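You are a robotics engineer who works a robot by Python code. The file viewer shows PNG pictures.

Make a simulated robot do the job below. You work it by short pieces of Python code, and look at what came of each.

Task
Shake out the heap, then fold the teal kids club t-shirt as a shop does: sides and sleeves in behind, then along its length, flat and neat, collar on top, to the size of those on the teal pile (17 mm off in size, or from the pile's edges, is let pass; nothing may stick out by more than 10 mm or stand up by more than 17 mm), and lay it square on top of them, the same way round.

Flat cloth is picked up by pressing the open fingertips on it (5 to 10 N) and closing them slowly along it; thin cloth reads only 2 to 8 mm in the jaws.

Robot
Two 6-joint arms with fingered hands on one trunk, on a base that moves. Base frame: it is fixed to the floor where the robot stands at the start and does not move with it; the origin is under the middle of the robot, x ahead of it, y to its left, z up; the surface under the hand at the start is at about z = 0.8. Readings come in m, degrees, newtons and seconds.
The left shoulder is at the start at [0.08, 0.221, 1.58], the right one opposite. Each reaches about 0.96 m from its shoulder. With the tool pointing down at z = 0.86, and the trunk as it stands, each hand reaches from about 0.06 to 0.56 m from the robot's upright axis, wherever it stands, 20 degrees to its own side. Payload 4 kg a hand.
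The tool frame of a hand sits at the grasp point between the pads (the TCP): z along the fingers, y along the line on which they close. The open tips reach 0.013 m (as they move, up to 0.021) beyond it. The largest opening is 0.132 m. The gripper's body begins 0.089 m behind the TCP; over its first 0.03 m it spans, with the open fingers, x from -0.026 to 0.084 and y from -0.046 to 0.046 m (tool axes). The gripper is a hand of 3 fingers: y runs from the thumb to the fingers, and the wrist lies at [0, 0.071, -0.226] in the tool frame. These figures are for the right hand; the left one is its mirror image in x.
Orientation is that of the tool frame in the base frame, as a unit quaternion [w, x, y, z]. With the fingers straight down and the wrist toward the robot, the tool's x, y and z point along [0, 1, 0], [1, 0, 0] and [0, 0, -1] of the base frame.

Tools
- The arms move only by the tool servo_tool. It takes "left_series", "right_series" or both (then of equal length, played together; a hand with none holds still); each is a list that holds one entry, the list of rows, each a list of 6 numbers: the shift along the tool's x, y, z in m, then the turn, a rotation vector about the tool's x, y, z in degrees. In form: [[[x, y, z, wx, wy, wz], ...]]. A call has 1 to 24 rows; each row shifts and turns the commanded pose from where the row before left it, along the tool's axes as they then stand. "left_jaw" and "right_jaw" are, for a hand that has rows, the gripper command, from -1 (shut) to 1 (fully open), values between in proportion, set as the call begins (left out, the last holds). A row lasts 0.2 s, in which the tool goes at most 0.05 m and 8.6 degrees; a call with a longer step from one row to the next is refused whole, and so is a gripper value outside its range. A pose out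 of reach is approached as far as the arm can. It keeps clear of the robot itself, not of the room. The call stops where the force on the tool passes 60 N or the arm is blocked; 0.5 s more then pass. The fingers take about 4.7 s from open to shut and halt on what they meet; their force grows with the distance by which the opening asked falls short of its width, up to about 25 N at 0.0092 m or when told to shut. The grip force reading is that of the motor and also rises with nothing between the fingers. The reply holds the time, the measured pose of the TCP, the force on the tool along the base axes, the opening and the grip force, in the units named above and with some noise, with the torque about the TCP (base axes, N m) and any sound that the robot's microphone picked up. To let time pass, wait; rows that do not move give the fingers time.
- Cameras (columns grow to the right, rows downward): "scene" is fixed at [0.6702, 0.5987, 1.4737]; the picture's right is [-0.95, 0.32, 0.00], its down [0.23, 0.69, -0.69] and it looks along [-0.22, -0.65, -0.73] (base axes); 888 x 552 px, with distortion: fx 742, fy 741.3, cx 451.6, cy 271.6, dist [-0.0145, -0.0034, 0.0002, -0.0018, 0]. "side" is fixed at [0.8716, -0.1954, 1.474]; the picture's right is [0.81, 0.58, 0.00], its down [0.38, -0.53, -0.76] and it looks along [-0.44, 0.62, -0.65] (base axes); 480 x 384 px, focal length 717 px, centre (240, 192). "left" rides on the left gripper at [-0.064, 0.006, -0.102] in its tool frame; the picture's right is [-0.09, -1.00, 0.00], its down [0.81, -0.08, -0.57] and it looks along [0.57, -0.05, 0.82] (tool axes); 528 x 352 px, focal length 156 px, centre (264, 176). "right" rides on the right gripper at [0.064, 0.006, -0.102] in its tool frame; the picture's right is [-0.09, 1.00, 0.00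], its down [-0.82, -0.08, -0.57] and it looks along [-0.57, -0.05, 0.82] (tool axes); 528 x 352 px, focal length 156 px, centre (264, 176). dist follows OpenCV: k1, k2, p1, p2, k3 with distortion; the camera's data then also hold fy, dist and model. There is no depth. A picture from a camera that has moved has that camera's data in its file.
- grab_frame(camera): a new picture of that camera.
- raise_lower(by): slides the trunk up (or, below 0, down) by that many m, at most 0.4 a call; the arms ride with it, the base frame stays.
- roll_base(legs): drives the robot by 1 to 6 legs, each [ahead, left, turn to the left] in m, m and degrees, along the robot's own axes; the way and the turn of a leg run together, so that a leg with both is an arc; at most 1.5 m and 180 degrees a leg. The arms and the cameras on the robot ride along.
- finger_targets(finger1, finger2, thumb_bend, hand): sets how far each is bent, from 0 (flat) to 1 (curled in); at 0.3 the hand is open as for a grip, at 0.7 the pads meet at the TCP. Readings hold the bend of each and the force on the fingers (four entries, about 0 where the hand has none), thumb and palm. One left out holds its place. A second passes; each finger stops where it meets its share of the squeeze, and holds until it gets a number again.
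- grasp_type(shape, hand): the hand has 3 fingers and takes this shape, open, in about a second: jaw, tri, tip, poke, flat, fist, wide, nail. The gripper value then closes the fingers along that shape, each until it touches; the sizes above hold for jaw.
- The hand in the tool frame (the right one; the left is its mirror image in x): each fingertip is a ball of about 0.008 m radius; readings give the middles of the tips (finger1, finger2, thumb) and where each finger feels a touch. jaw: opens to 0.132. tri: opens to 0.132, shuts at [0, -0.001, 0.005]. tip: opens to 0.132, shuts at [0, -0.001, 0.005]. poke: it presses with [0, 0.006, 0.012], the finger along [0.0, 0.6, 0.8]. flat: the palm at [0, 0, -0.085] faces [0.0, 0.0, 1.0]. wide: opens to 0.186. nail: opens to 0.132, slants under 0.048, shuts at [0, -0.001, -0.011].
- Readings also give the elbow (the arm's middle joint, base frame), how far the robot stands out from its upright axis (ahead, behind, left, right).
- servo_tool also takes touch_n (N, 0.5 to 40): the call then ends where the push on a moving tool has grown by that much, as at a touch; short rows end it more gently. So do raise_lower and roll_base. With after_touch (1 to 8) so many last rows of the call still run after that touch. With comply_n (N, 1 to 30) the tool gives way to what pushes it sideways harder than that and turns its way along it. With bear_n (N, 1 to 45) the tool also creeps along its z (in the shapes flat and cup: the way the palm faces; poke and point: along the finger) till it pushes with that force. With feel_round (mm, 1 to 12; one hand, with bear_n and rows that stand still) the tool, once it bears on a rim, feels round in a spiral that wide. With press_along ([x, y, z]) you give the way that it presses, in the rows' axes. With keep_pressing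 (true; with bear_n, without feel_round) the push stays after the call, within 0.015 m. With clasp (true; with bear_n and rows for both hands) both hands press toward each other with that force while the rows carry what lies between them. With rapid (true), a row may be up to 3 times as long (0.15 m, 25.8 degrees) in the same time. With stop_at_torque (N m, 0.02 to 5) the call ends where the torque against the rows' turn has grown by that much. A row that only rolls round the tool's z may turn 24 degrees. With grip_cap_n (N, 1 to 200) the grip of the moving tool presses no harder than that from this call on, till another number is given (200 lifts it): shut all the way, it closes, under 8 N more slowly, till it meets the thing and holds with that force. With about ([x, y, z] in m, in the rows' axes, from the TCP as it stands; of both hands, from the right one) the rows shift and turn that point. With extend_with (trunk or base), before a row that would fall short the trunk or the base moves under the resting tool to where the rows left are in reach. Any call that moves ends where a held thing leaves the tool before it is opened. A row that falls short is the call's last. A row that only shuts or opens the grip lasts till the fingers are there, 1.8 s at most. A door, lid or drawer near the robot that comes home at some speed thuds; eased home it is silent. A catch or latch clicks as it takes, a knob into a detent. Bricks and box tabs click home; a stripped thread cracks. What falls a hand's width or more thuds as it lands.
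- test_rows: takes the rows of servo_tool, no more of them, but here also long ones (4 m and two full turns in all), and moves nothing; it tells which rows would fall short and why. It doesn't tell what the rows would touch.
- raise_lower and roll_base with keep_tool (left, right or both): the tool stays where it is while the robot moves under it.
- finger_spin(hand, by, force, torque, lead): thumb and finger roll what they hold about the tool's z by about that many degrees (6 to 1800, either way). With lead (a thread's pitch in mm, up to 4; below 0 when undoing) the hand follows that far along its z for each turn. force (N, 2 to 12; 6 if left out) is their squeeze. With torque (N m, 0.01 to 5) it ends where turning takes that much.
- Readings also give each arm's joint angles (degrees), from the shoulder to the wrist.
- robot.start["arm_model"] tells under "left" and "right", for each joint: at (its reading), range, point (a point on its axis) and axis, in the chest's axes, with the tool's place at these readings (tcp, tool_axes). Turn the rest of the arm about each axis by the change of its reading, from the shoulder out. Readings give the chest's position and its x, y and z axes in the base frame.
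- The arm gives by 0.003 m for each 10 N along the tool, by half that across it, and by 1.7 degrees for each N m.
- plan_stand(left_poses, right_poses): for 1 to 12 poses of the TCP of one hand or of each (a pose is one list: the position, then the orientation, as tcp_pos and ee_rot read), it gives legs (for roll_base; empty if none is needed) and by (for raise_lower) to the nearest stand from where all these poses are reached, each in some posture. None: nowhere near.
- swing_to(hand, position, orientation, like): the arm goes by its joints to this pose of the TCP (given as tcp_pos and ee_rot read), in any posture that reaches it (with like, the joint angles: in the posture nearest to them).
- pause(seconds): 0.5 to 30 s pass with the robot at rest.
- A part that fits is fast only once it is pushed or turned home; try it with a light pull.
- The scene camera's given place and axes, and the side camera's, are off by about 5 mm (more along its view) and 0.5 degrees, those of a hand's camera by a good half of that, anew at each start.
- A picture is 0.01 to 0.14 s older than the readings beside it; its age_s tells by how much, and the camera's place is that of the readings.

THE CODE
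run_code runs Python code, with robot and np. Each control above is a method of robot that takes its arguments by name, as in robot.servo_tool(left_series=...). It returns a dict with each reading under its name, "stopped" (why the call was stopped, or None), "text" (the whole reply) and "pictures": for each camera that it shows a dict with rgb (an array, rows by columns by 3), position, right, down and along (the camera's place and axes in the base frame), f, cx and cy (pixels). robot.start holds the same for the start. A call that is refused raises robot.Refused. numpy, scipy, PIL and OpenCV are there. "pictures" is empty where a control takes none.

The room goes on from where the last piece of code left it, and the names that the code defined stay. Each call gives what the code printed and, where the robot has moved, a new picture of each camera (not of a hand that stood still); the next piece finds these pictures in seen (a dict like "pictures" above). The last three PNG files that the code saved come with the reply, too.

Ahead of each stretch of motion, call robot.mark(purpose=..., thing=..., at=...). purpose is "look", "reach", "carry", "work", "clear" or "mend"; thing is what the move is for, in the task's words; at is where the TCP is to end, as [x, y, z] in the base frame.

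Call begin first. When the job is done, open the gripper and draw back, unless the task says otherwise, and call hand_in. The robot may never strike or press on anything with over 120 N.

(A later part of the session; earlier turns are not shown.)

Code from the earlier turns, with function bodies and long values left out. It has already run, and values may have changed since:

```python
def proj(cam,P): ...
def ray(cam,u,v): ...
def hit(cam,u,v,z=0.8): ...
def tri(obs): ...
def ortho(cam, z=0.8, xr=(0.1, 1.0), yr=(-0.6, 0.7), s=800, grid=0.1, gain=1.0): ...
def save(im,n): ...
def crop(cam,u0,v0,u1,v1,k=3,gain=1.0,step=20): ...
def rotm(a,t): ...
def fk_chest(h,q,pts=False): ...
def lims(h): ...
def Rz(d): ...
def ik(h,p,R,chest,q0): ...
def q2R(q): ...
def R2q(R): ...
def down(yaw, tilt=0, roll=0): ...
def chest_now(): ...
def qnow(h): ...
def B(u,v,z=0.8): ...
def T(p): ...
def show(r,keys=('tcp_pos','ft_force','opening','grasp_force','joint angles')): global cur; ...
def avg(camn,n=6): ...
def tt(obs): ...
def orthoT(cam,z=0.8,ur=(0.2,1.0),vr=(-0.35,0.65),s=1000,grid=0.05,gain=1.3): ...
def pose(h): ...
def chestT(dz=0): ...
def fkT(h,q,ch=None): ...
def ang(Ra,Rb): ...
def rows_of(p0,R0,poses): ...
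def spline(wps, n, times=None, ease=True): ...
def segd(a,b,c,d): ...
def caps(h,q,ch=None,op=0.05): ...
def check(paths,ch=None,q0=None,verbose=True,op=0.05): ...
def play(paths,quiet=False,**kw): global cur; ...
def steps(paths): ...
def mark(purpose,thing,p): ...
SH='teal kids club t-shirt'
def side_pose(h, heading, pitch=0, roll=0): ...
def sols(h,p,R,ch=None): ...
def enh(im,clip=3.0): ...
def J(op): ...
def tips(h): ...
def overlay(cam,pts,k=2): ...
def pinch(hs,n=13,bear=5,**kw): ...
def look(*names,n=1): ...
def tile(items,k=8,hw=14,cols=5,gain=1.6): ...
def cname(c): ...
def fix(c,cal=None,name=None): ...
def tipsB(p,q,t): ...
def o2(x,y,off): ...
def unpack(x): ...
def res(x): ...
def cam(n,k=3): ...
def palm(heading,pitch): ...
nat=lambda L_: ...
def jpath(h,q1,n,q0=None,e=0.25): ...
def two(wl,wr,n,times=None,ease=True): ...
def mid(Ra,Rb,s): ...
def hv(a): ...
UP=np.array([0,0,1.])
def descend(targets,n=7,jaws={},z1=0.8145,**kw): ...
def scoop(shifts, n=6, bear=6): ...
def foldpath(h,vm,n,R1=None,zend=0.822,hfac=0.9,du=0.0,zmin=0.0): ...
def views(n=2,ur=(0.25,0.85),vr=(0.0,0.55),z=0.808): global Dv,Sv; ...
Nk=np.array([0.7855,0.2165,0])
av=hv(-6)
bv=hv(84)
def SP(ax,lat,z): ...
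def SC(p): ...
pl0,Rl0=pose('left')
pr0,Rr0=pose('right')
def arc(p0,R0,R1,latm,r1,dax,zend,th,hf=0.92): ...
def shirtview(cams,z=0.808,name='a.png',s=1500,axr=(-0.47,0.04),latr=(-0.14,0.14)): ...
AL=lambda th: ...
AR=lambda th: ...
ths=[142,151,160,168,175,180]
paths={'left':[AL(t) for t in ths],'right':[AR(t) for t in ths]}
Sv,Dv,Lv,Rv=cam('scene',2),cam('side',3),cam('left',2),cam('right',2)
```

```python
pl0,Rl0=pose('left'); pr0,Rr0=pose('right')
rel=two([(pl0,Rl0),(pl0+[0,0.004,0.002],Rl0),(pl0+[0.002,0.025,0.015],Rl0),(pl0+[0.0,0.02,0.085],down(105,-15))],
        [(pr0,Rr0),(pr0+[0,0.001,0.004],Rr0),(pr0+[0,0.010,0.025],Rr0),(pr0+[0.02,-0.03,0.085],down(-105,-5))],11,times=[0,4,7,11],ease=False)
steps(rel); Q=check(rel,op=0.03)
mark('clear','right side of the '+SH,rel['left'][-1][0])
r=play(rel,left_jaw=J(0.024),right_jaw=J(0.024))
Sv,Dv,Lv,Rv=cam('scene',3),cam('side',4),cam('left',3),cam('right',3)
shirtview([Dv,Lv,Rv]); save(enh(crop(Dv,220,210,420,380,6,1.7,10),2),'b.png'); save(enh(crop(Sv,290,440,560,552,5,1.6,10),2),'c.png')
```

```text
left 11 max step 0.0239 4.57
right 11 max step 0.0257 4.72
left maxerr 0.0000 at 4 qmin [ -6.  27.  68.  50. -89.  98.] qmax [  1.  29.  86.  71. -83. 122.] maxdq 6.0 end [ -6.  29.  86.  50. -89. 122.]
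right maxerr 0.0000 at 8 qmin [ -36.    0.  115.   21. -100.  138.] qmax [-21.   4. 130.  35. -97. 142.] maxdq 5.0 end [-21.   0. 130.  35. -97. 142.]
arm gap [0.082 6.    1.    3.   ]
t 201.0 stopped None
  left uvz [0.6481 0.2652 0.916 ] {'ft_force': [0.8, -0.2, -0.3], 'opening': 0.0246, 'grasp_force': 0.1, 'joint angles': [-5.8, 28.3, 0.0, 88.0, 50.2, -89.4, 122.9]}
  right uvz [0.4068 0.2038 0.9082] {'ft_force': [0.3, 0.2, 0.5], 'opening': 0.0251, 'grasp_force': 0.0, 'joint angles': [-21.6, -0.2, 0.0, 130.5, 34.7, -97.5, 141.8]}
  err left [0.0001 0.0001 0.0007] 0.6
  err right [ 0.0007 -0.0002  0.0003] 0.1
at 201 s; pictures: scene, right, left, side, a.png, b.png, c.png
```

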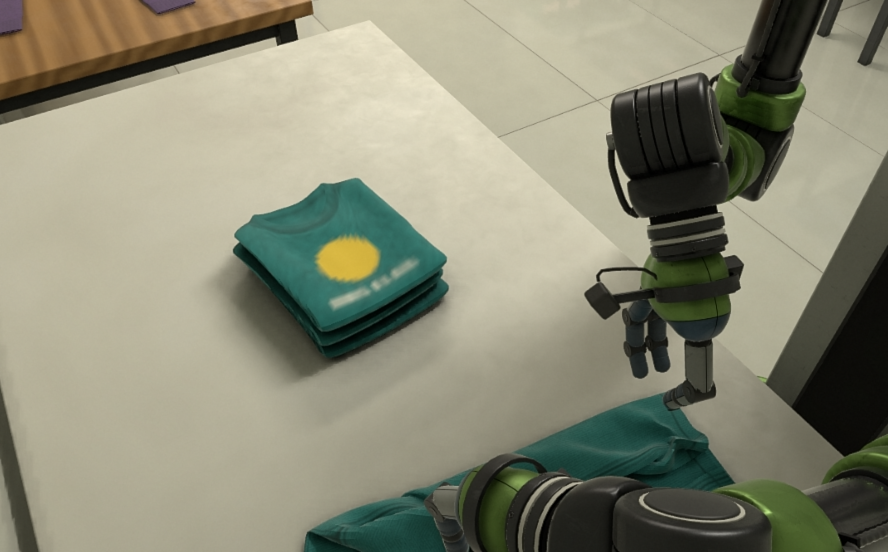

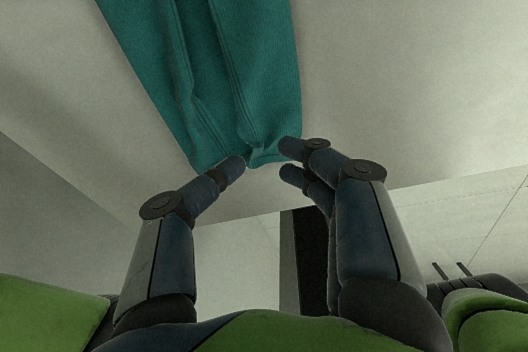

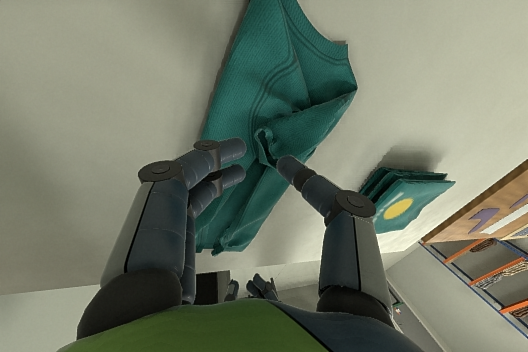

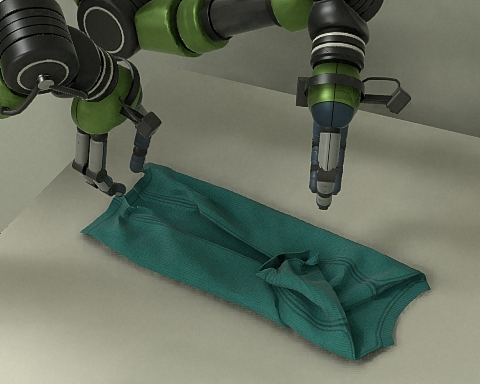

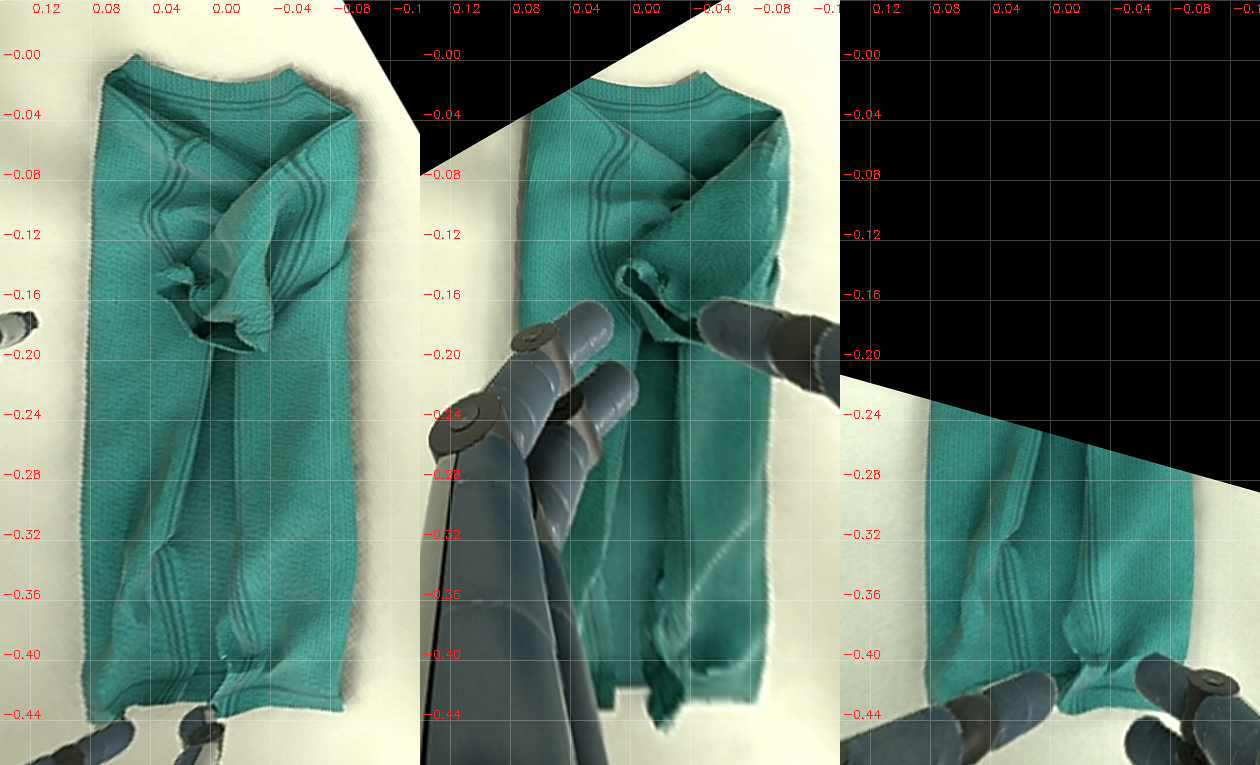

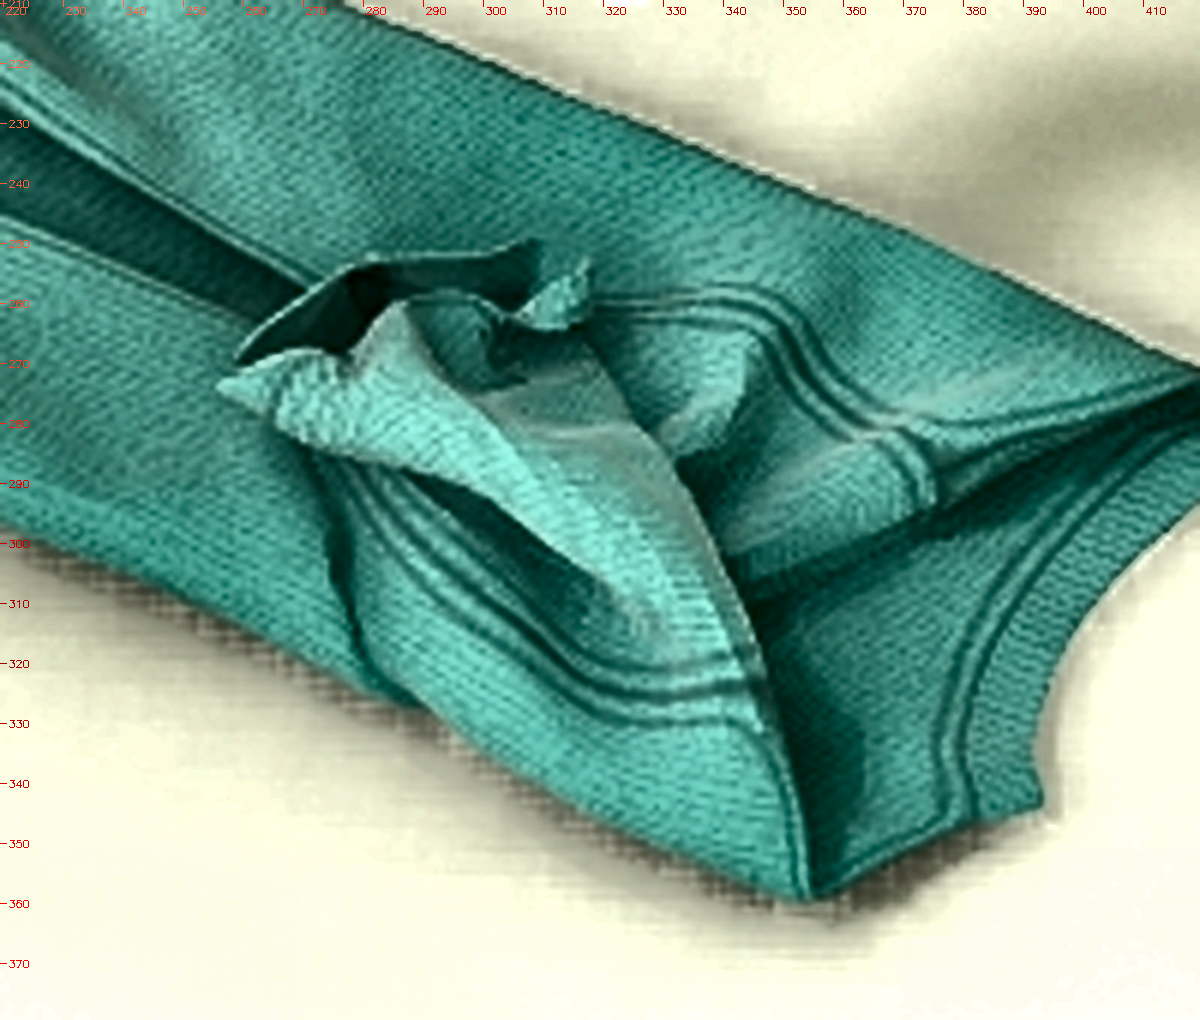

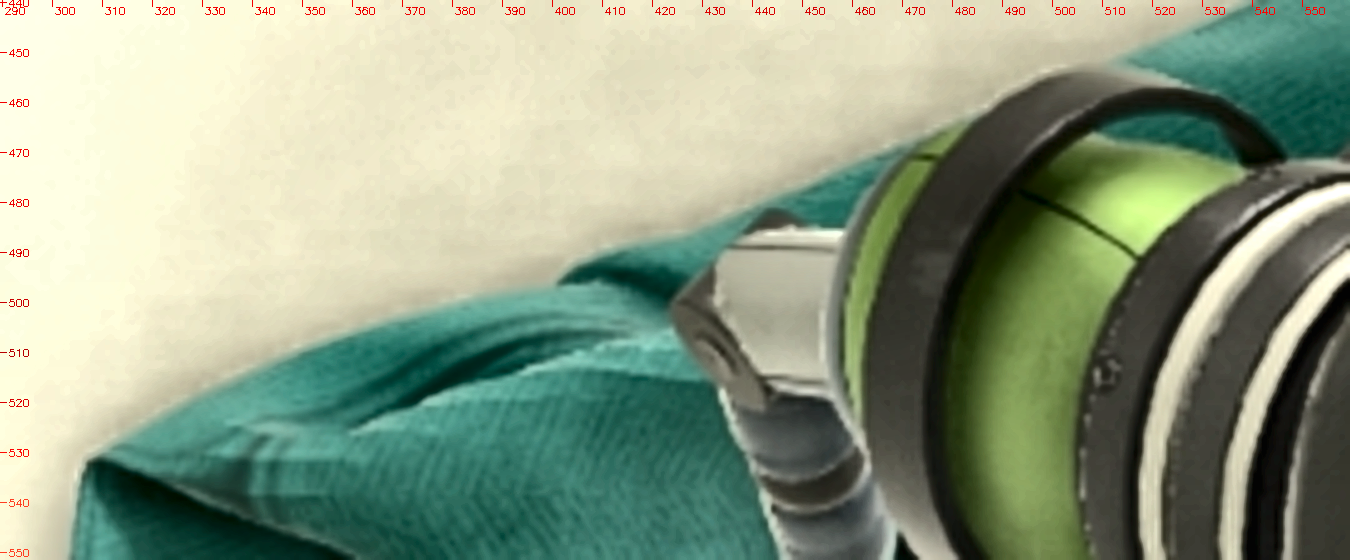

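```python
save(enh(crop(Lv,230,80,370,210,7,1.7,10),2),'a.png')
def epi(c0,uv,c1,zs=np.arange(0.80,0.87,0.005)):
    return [(round(z,3),proj(c1,hit(c0,*uv,z)).round(1).tolist(),SC(T(hit(c0,*uv,z)))[:2].round(3).tolist()) for z in zs]
for e in epi(Dv,(256,273),Sv): print(e)
print(tt([(Dv,317,254),(Lv,262,128)]),tt([(Dv,309,249),(Lv,254,135)]),tt([(Dv,344,323),(Sv,340,527)]),tt([(Dv,354,359),(Sv,307,532),(Lv,357,90)]))
```

```text
(np.float64(0.8), [496.6, 529.5], [-0.198, -0.029])
(np.float64(0.805), [492.8, 524.3], [-0.196, -0.033])
(np.float64(0.81), [489.1, 519.0], [-0.194, -0.037])
(np.float64(0.815), [485.2, 513.8], [-0.192, -0.041])
(np.float64(0.82), [481.4, 508.5], [-0.189, -0.045])
(np.float64(0.825), [477.6, 503.2], [-0.187, -0.05])
(np.float64(0.83), [473.7, 497.8], [-0.185, -0.054])
(np.float64(0.835), [469.8, 492.4], [-0.183, -0.058])
(np.float64(0.84), [465.9, 487.0], [-0.181, -0.062])
(np.float64(0.845), [462.0, 481.6], [-0.179, -0.066])
(np.float64(0.85), [458.0, 476.2], [-0.177, -0.07])
(np.float64(0.855), [454.1, 470.7], [-0.175, -0.074])
(np.float64(0.86), [450.1, 465.2], [-0.172, -0.078])
(np.float64(0.865), [446.1, 459.6], [-0.17, -0.083])
(array([0.6547, 0.2421, 0.8312]), [array([0.9, 0.5]), array([-0.3,  1. ])]) (array([0.6425, 0.2483, 0.829 ]), [array([1.2, 0.7]), array([-0.4,  1.4])]) (array([0.7163, 0.1474, 0.8361]), [array([-1.3, -0.5]), array([-1.5,  1. ])]) (array([0.7395, 0.1231, 0.8117]), [array([-0.3, -0.2]), array([ 0.4, -1.8]), array([-0.2, -1.4])])
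at 201 s; pictures: a.png
```

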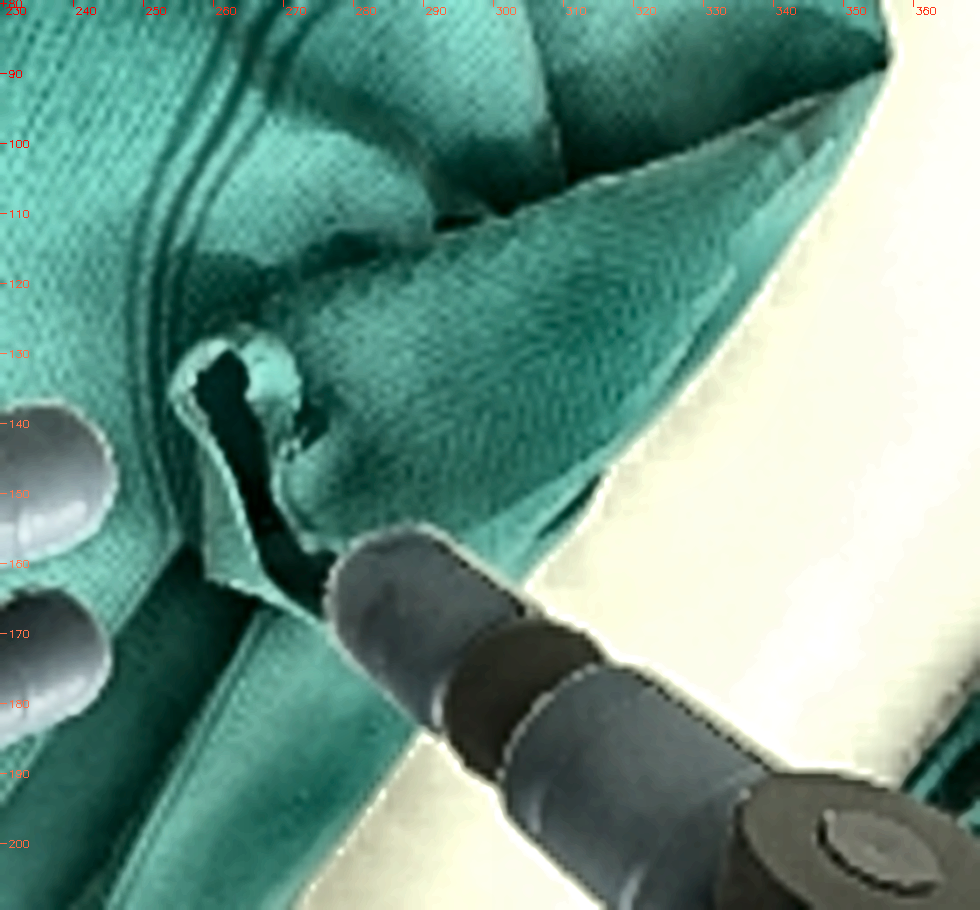

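```python
paths=two([pose('left'),(SP(-0.172,-0.05,0.885),down(112))],[pose('right'),(np.array([0.42,0.10,0.915]),down(-115,0))],7)
steps(paths); Q=check(paths,op=0.03)
mark('mend','right sleeve of the '+SH,paths['left'][-1][0])
r=play(paths,left_jaw=J(0.03))
Sv,Dv,Lv=cam('scene',2),cam('side',2),cam('left',4)
save(enh(crop(Lv,190,60,330,190,7,1.7,10),2),'a.png')
for e in epi(Dv,(256,273),Lv): print(e)
```

```text
left 7 max step 0.0181 3.18
right 7 max step 0.0201 2.15
left maxerr 0.0000 at 3 qmin [-21.  28.  86.  29. -89. 124.] qmax [ -7.  29.  88.  48. -86. 138.] maxdq 4.2 end [-21.  29.  86.  29. -86. 138.]
right maxerr 0.0000 at 3 qmin [ -20.   -0.  130.   34. -106.  140.] qmax [ -7.   0. 133.  35. -98. 142.] maxdq 2.8 end [  -7.   -0.  133.   34. -106.  140.]
arm gap [0.105 6.    1.    3.   ]
t 203.1 stopped None
  left uvz [0.609  0.1848 0.884 ] {'ft_force': [0.4, 0.5, 0.2], 'opening': 0.0302, 'grasp_force': 0.1, 'joint angles': [-21.0, 28.2, 0.0, 87.3, 28.2, -86.7, 137.8]}
  right uvz [0.4199 0.0994 0.9147] {'ft_force': [0.2, 0.4, 0.1], 'opening': 0.0251, 'grasp_force': 0.1, 'joint angles': [-7.1, -0.5, 0.0, 133.7, 34.1, -106.1, 140.6]}
  err left [-0.0002  0.     -0.001 ] 0.4
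  err right [-0.0001 -0.0006 -0.0003] 0.6
(np.float64(0.8), [236.0, 138.4], [-0.198, -0.029])
(np.float64(0.805), [239.2, 140.2], [-0.196, -0.033])
(np.float64(0.81), [242.6, 142.2], [-0.194, -0.037])
(np.float64(0.815), [246.0, 144.2], [-0.192, -0.041])
(np.float64(0.82), [249.6, 146.4], [-0.189, -0.045])
(np.float64(0.825), [253.4, 148.6], [-0.187, -0.05])
(np.float64(0.83), [257.4, 150.9], [-0.185, -0.054])
(np.float64(0.835), [261.5, 153.4], [-0.183, -0.058])
(np.float64(0.84), [265.8, 155.9], [-0.181, -0.062])
(np.float64(0.845), [270.4, 158.6], [-0.179, -0.066])
(np.float64(0.85), [275.1, 161.4], [-0.177, -0.07])
(np.float64(0.855), [280.1, 164.4], [-0.175, -0.074])
(np.float64(0.86), [285.4, 167.5], [-0.172, -0.078])
(np.float64(0.865), [290.9, 170.7], [-0.17, -0.083])
at 203 s; pictures: scene, right, left, side, a.png
```

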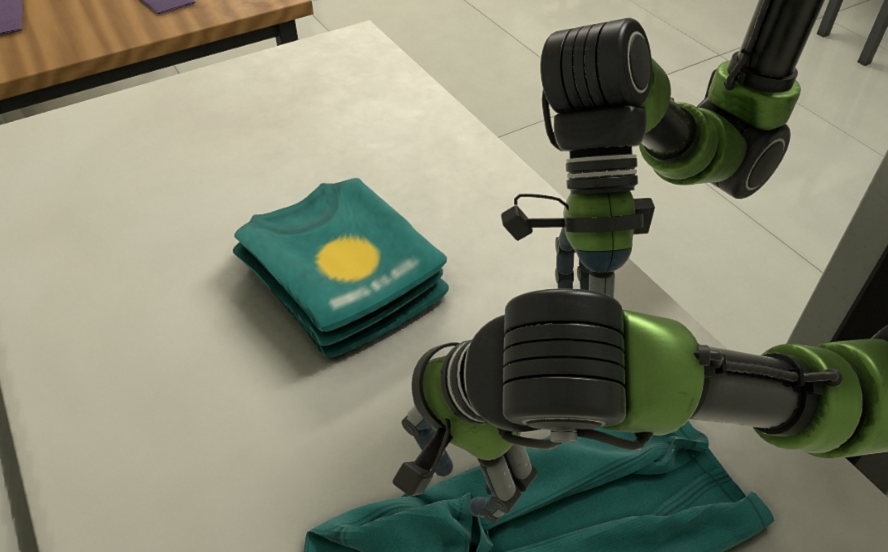

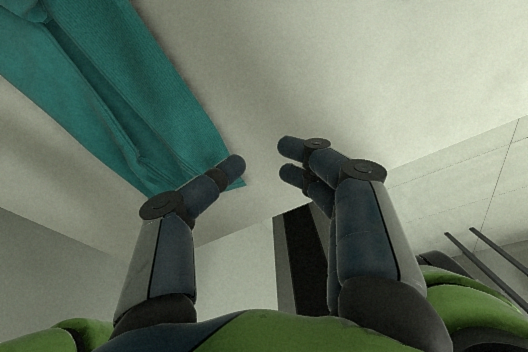

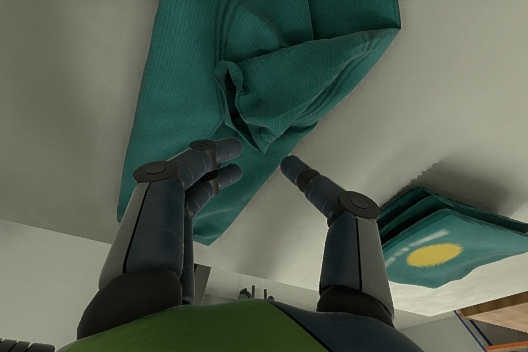

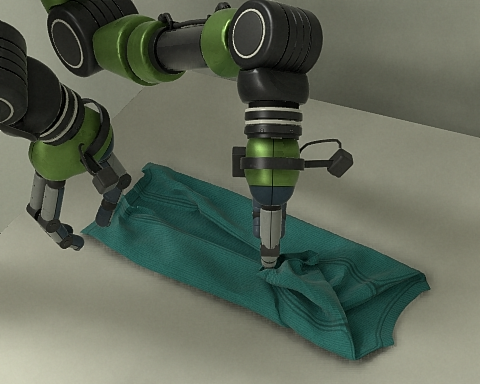

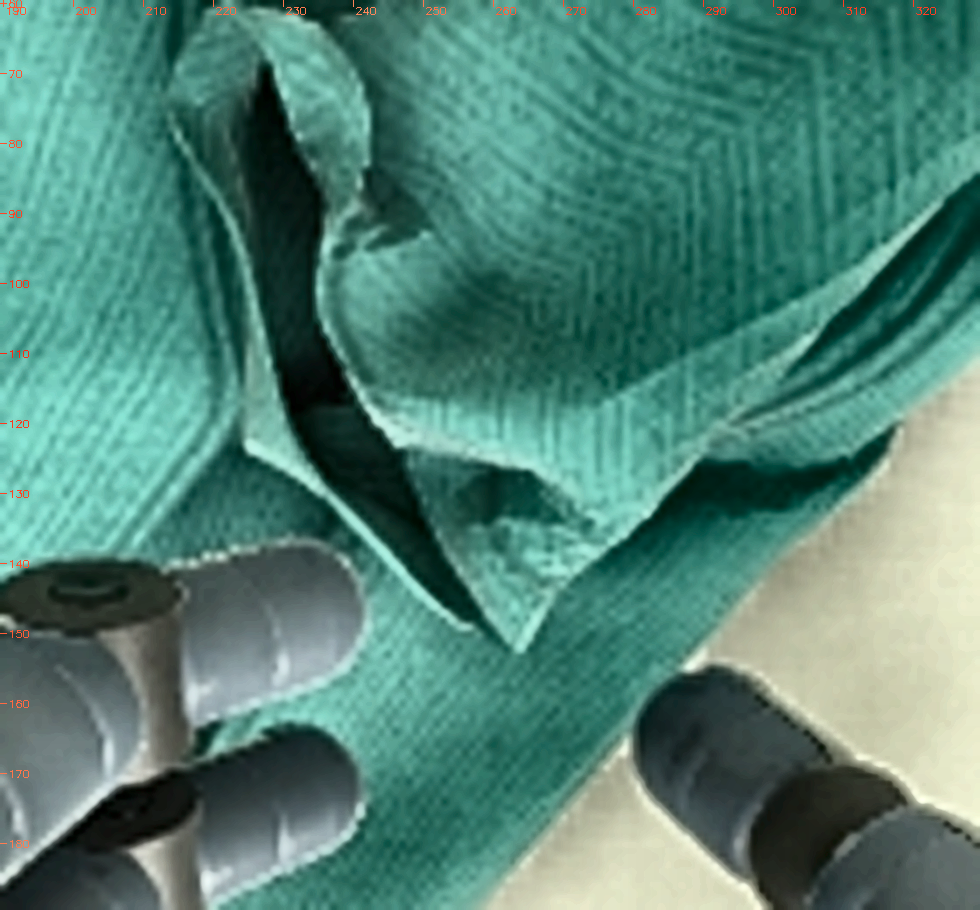

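```python
p0,R0=pose('left'); pg=SP(-0.175,-0.054,0.839)
ps=spline([(p0,R0),(pg,R0)],5)
mark('mend','right sleeve of the '+SH,pg)
r=play({'left':ps},left_jaw=J(0.026),quiet=True)
L1_=cam('left',1)
r=robot.servo_tool(left_series=[[[0,0,0.0,0,0,0]]*6],left_jaw=-1); show(r); print(r['left_fingertips'])
Lv=cam('left',2); save(np.hstack([enh(crop(c,200,90,330,220,5,1.7,10),2) for c in (L1_,Lv)]),'a.png')
```

```text
err left [-0.0002 -0.0008  0.0004] 0.0
t 207.5 stopped None
  left uvz [0.6057 0.1803 0.8395] {'ft_force': [0.3, 0.5, 0.4], 'opening': 0.0, 'grasp_force': 24.8, 'joint angles': [-21.5, 26.0, 0.0, 83.1, 28.3, -80.8, 135.2]}
  right uvz [0.4198 0.0995 0.9147] {'ft_force': [0.0, 0.2, 0.0], 'opening': 0.0251, 'grasp_force': 0.2, 'joint angles': [-7.2, -0.5, 0.0, 133.7, 34.0, -106.1, 140.6]}
[[-0.012, 0.0049, 0.0076], [0.0118, -0.0022, 0.0038], [0.0001, -0.0039, 0.004]]
at 208 s; pictures: scene, left, side, a.png
```

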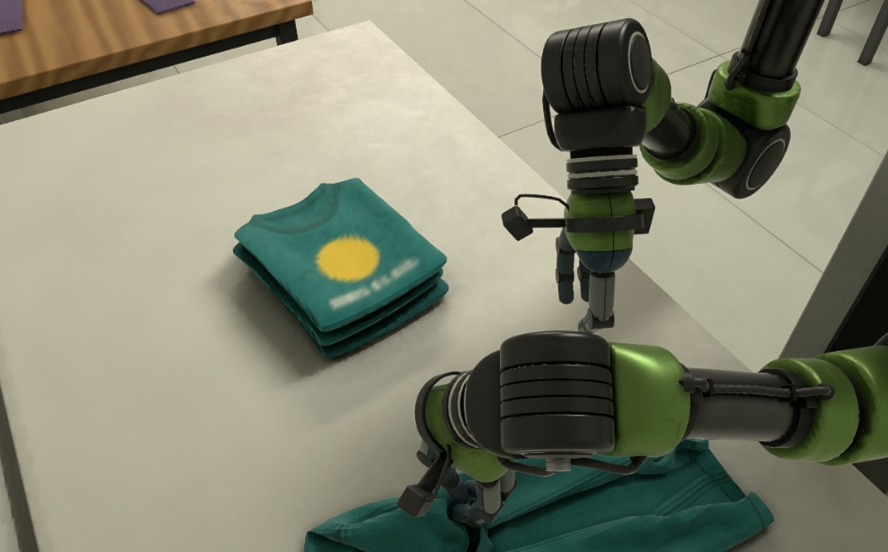

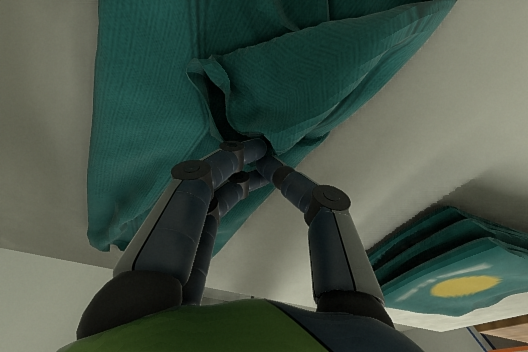

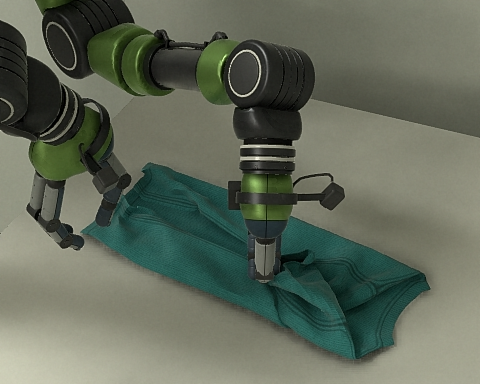

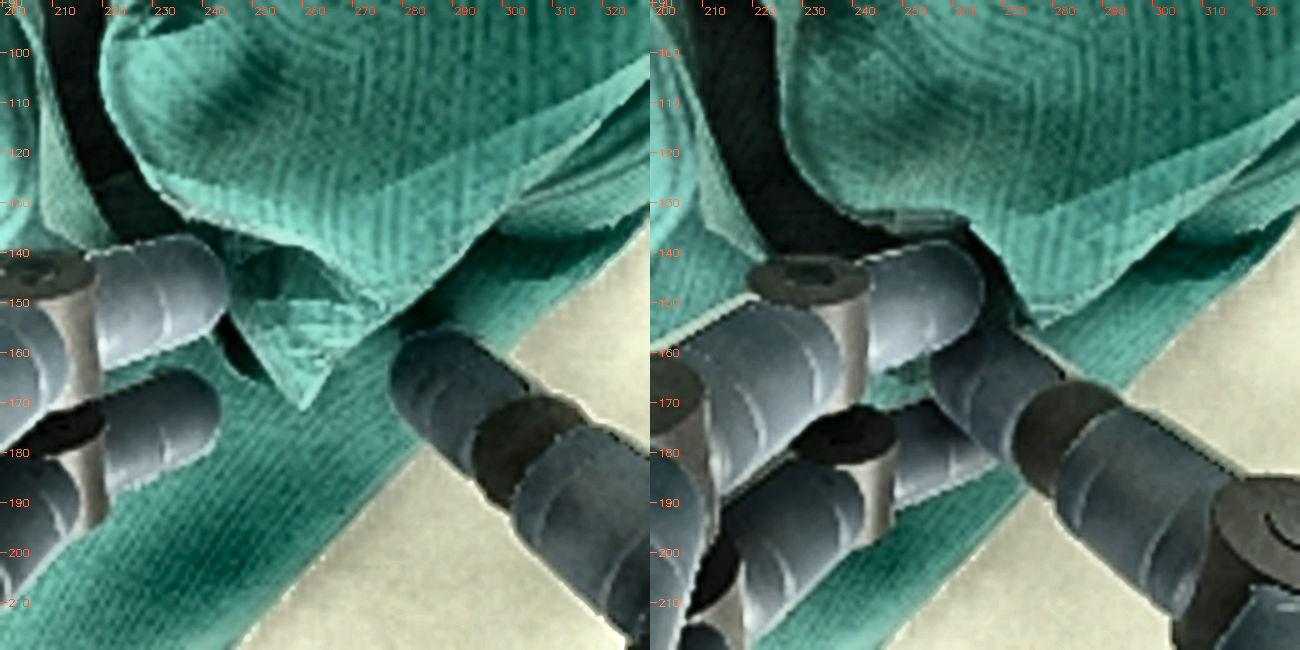

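```python
p0,R0=pose('left')
ps=spline([(p0,R0),(SP(-0.170,-0.04,0.85),down(112,-4)),(SP(-0.163,-0.02,0.852),down(112,-8))],5)
mark('mend','right sleeve of the '+SH,SP(-0.152,0.012,0.83))
r=play({'left':ps})
Dv=cam('side',3); Lv=cam('left',2); save(np.hstack([enh(crop(Lv,190,60,340,220,4,1.7,10),2),enh(crop(Dv,230,210,390,370,4,1.7,10),2)]),'a.png')
```

```text
t 209.0 stopped None
  left uvz [0.6209 0.2138 0.852 ] {'ft_force': [0.6, -0.4, 0.1], 'opening': 0.0, 'grasp_force': 25.0, 'joint angles': [-14.9, 23.7, 0.0, 86.8, 37.5, -79.8, 130.0]}
  right uvz [0.4199 0.0997 0.9147] {'ft_force': [0.2, 0.4, 0.2], 'opening': 0.0251, 'grasp_force': 0.1, 'joint angles': [-7.2, -0.5, 0.0, 133.7, 34.0, -106.1, 140.6]}
  err left [-0.0004  0.0002 -0.    ] 0.3
at 209 s; pictures: scene, left, side, a.png
```

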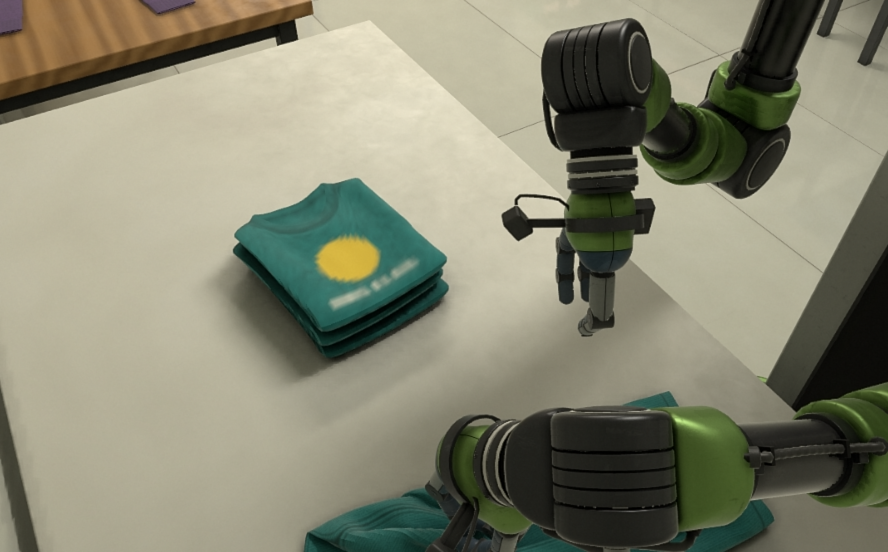

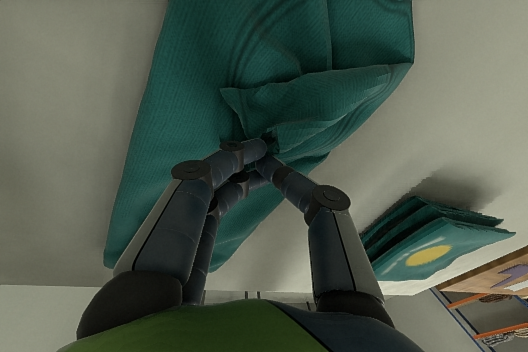

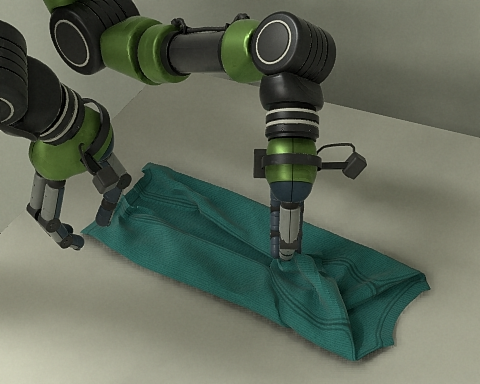

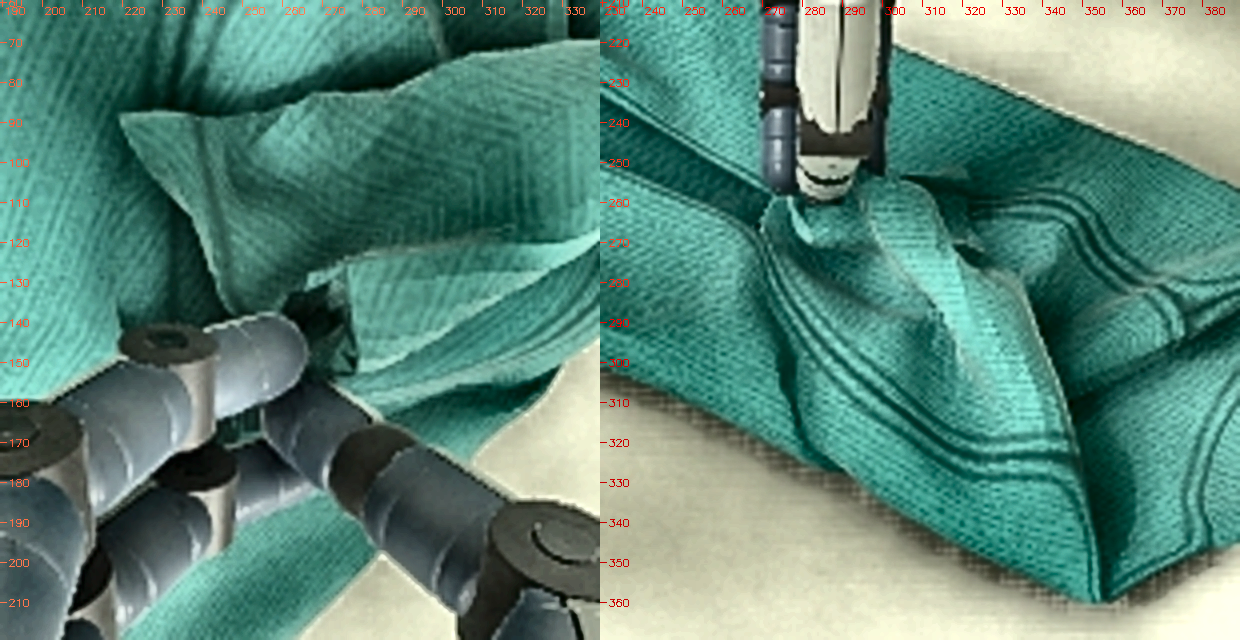

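```python
p0,R0=pose('left')
ps=spline([(p0,R0),(SP(-0.158,-0.002,0.847),down(110,-18)),(SP(-0.154,0.010,0.832),down(108,-26))],6)
r=play({'left':ps})
Dv=cam('side',3); Lv=cam('left',2); save(np.hstack([enh(crop(Lv,190,60,340,220,4,1.7,10),2),enh(crop(Dv,230,210,390,370,4,1.7,10),2)]),'a.png')
```

```text
t 211.0 stopped None
  left uvz [0.6339 0.2436 0.8322] {'ft_force': [1.0, -0.5, 0.5], 'opening': 0.0, 'grasp_force': 25.0, 'joint angles': [-4.8, 19.6, 0.0, 82.4, 61.2, -75.0, 110.7]}
  right uvz [0.4198 0.0999 0.9148] {'ft_force': [0.0, 0.3, 0.1], 'opening': 0.0251, 'grasp_force': 0.0, 'joint angles': [-7.2, -0.5, 0.0, 133.7, 34.0, -106.1, 140.6]}
  err left [0.0005 0.0011 0.0002] 0.4
at 211 s; pictures: scene, left, side, a.png
```

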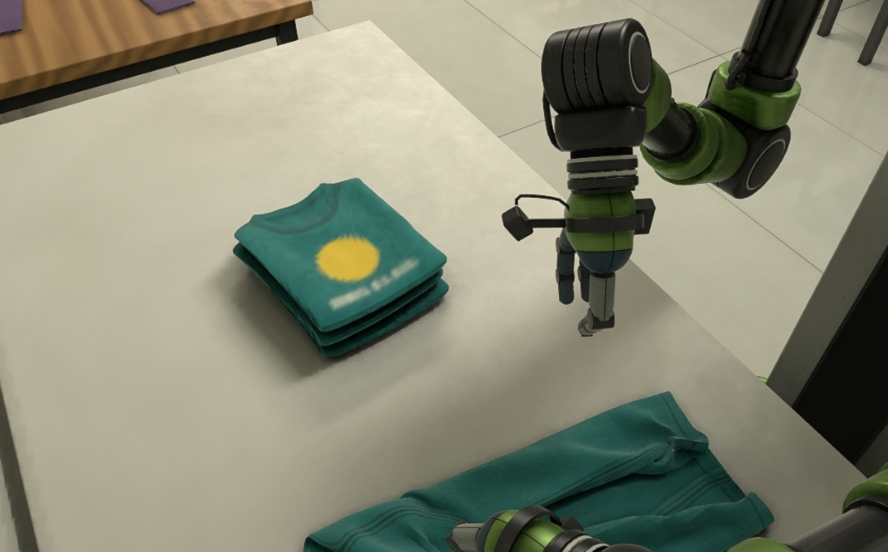

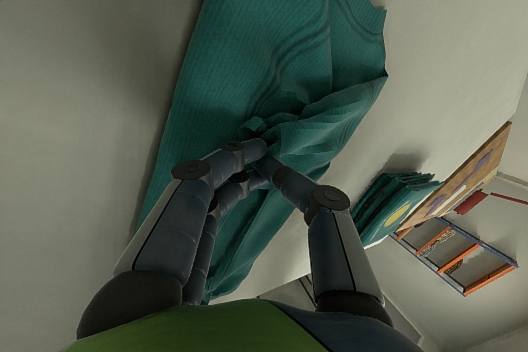

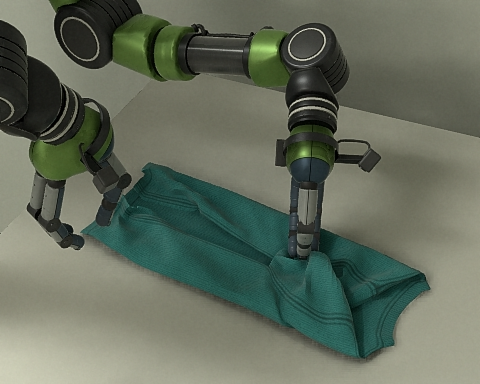

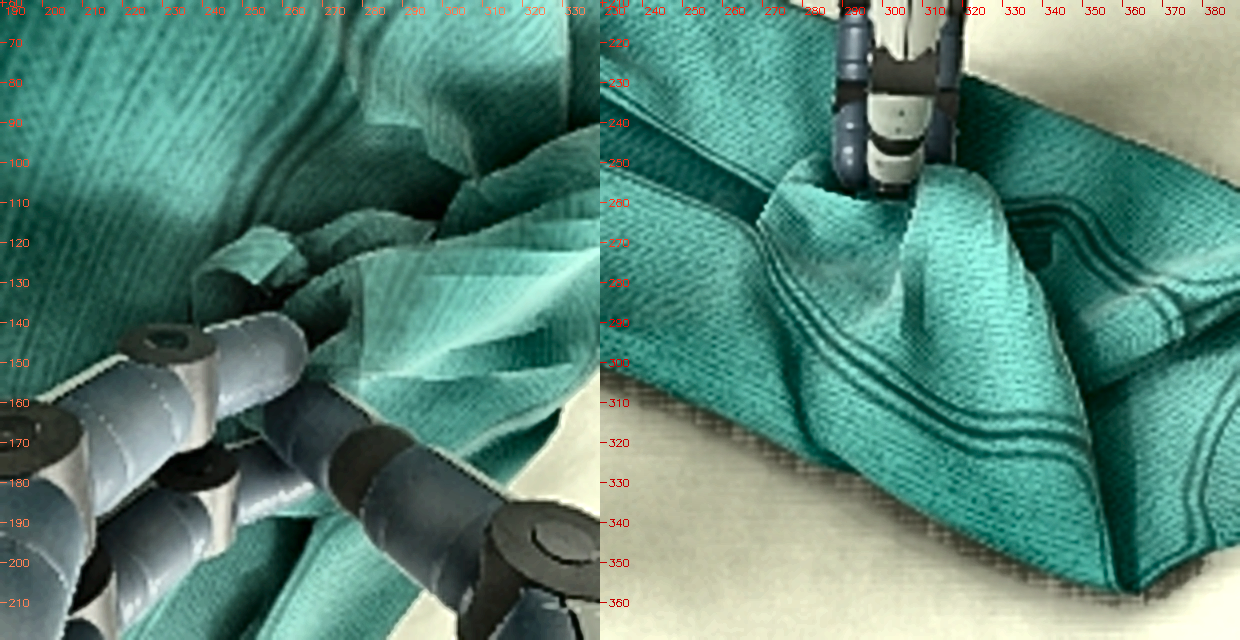

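```python
p0,R0=pose('left')
ps=spline([(p0,R0),(p0+[0,0.005,0.001],R0),(p0+[0.002,0.025,0.015],R0),(p0+[0.02,0.04,0.085],down(125,-15))],11,times=[0,4,7,11],ease=False)
mark('clear','right sleeve of the '+SH,ps[-1][0])
r=play({'left':ps},left_jaw=J(0.024))
Sv,Dv,Lv=cam('scene',3),cam('side',4),cam('left',4)
save(enh(crop(Dv,220,210,440,380,5,1.7,10),2),'a.png'); save(enh(crop(Lv,200,20,400,200,5,1.7,10),2),'b.png'); save(enh(crop(Sv,290,380,790,552,3,1.6,20),2),'c.png')
```

```text
t 214.6 stopped None
  left uvz [0.6534 0.2827 0.9165] {'ft_force': [0.9, 0.0, -0.7], 'opening': 0.0243, 'grasp_force': 0.0, 'joint angles': [-6.2, 23.5, 0.0, 96.0, 39.1, -78.9, 137.8]}
  right uvz [0.4199 0.0998 0.9148] {'ft_force': [0.3, 0.3, 0.0], 'opening': 0.0251, 'grasp_force': 0.1, 'joint angles': [-7.2, -0.5, 0.0, 133.7, 34.0, -106.1, 140.6]}
  err left [-0.0005 -0.0009 -0.0007] 0.4
at 215 s; pictures: scene, left, side, a.png, b.png, c.png
```

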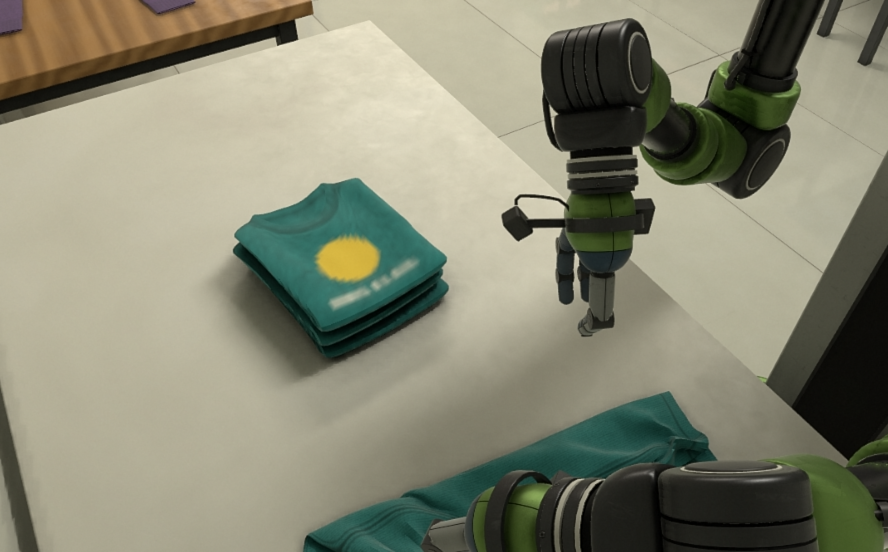

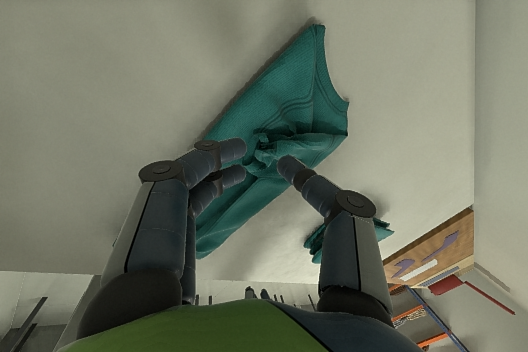

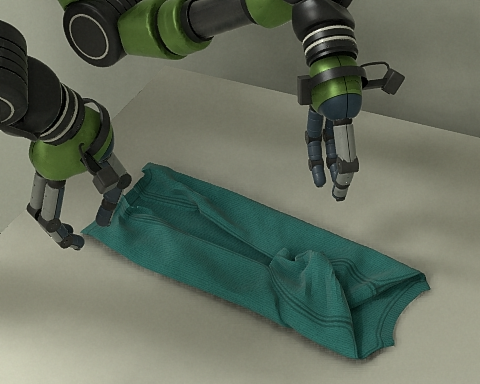

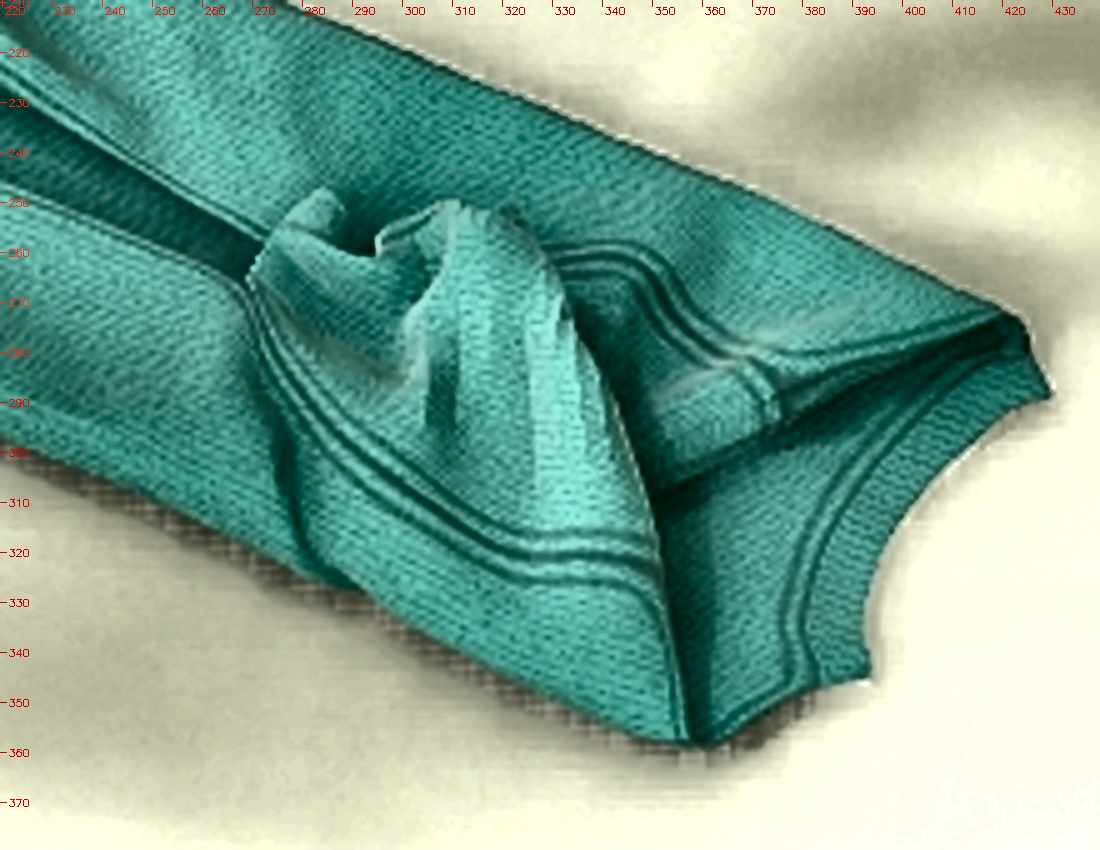

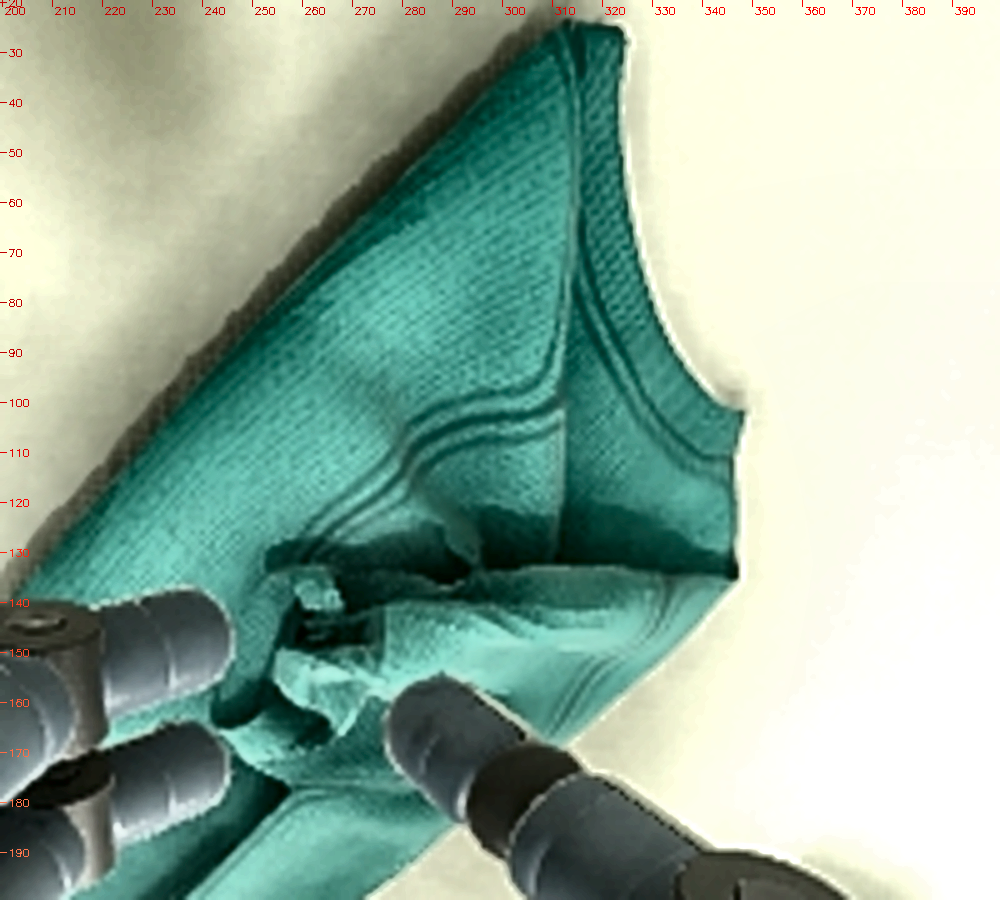

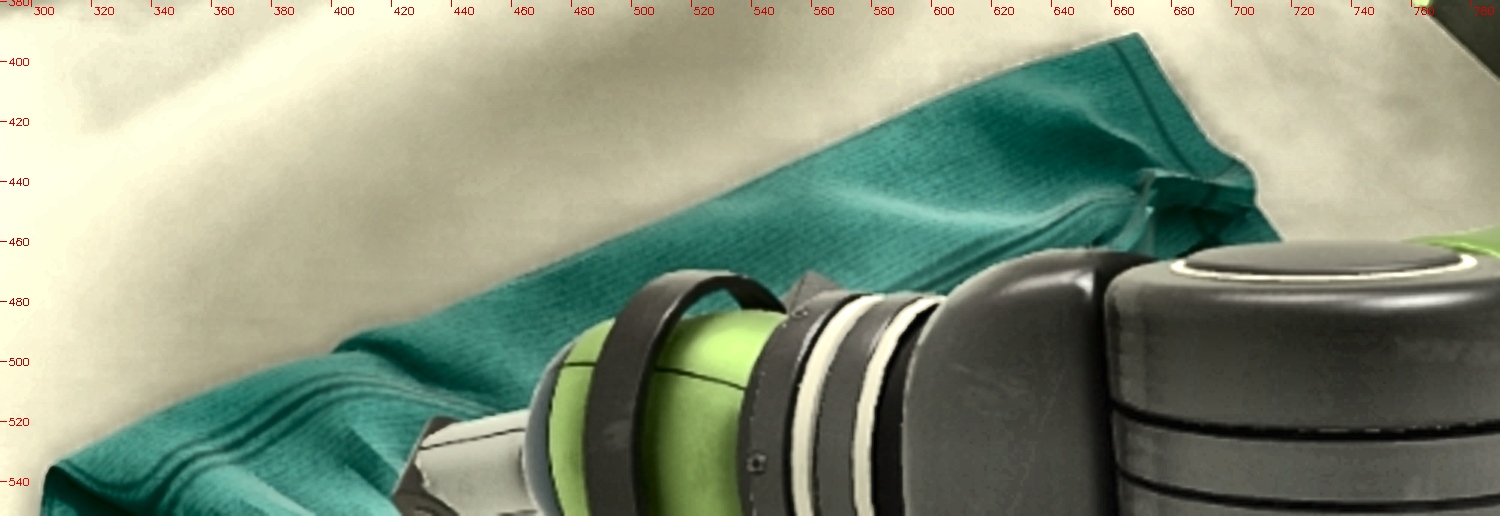

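```python
cs=cam('scene',4); cd=cam('side',4)
save(cs['rgb'],'s.png'); save(cd['rgb'],'d.png')
```

```text
at 215 s; pictures: s.png, d.png
```

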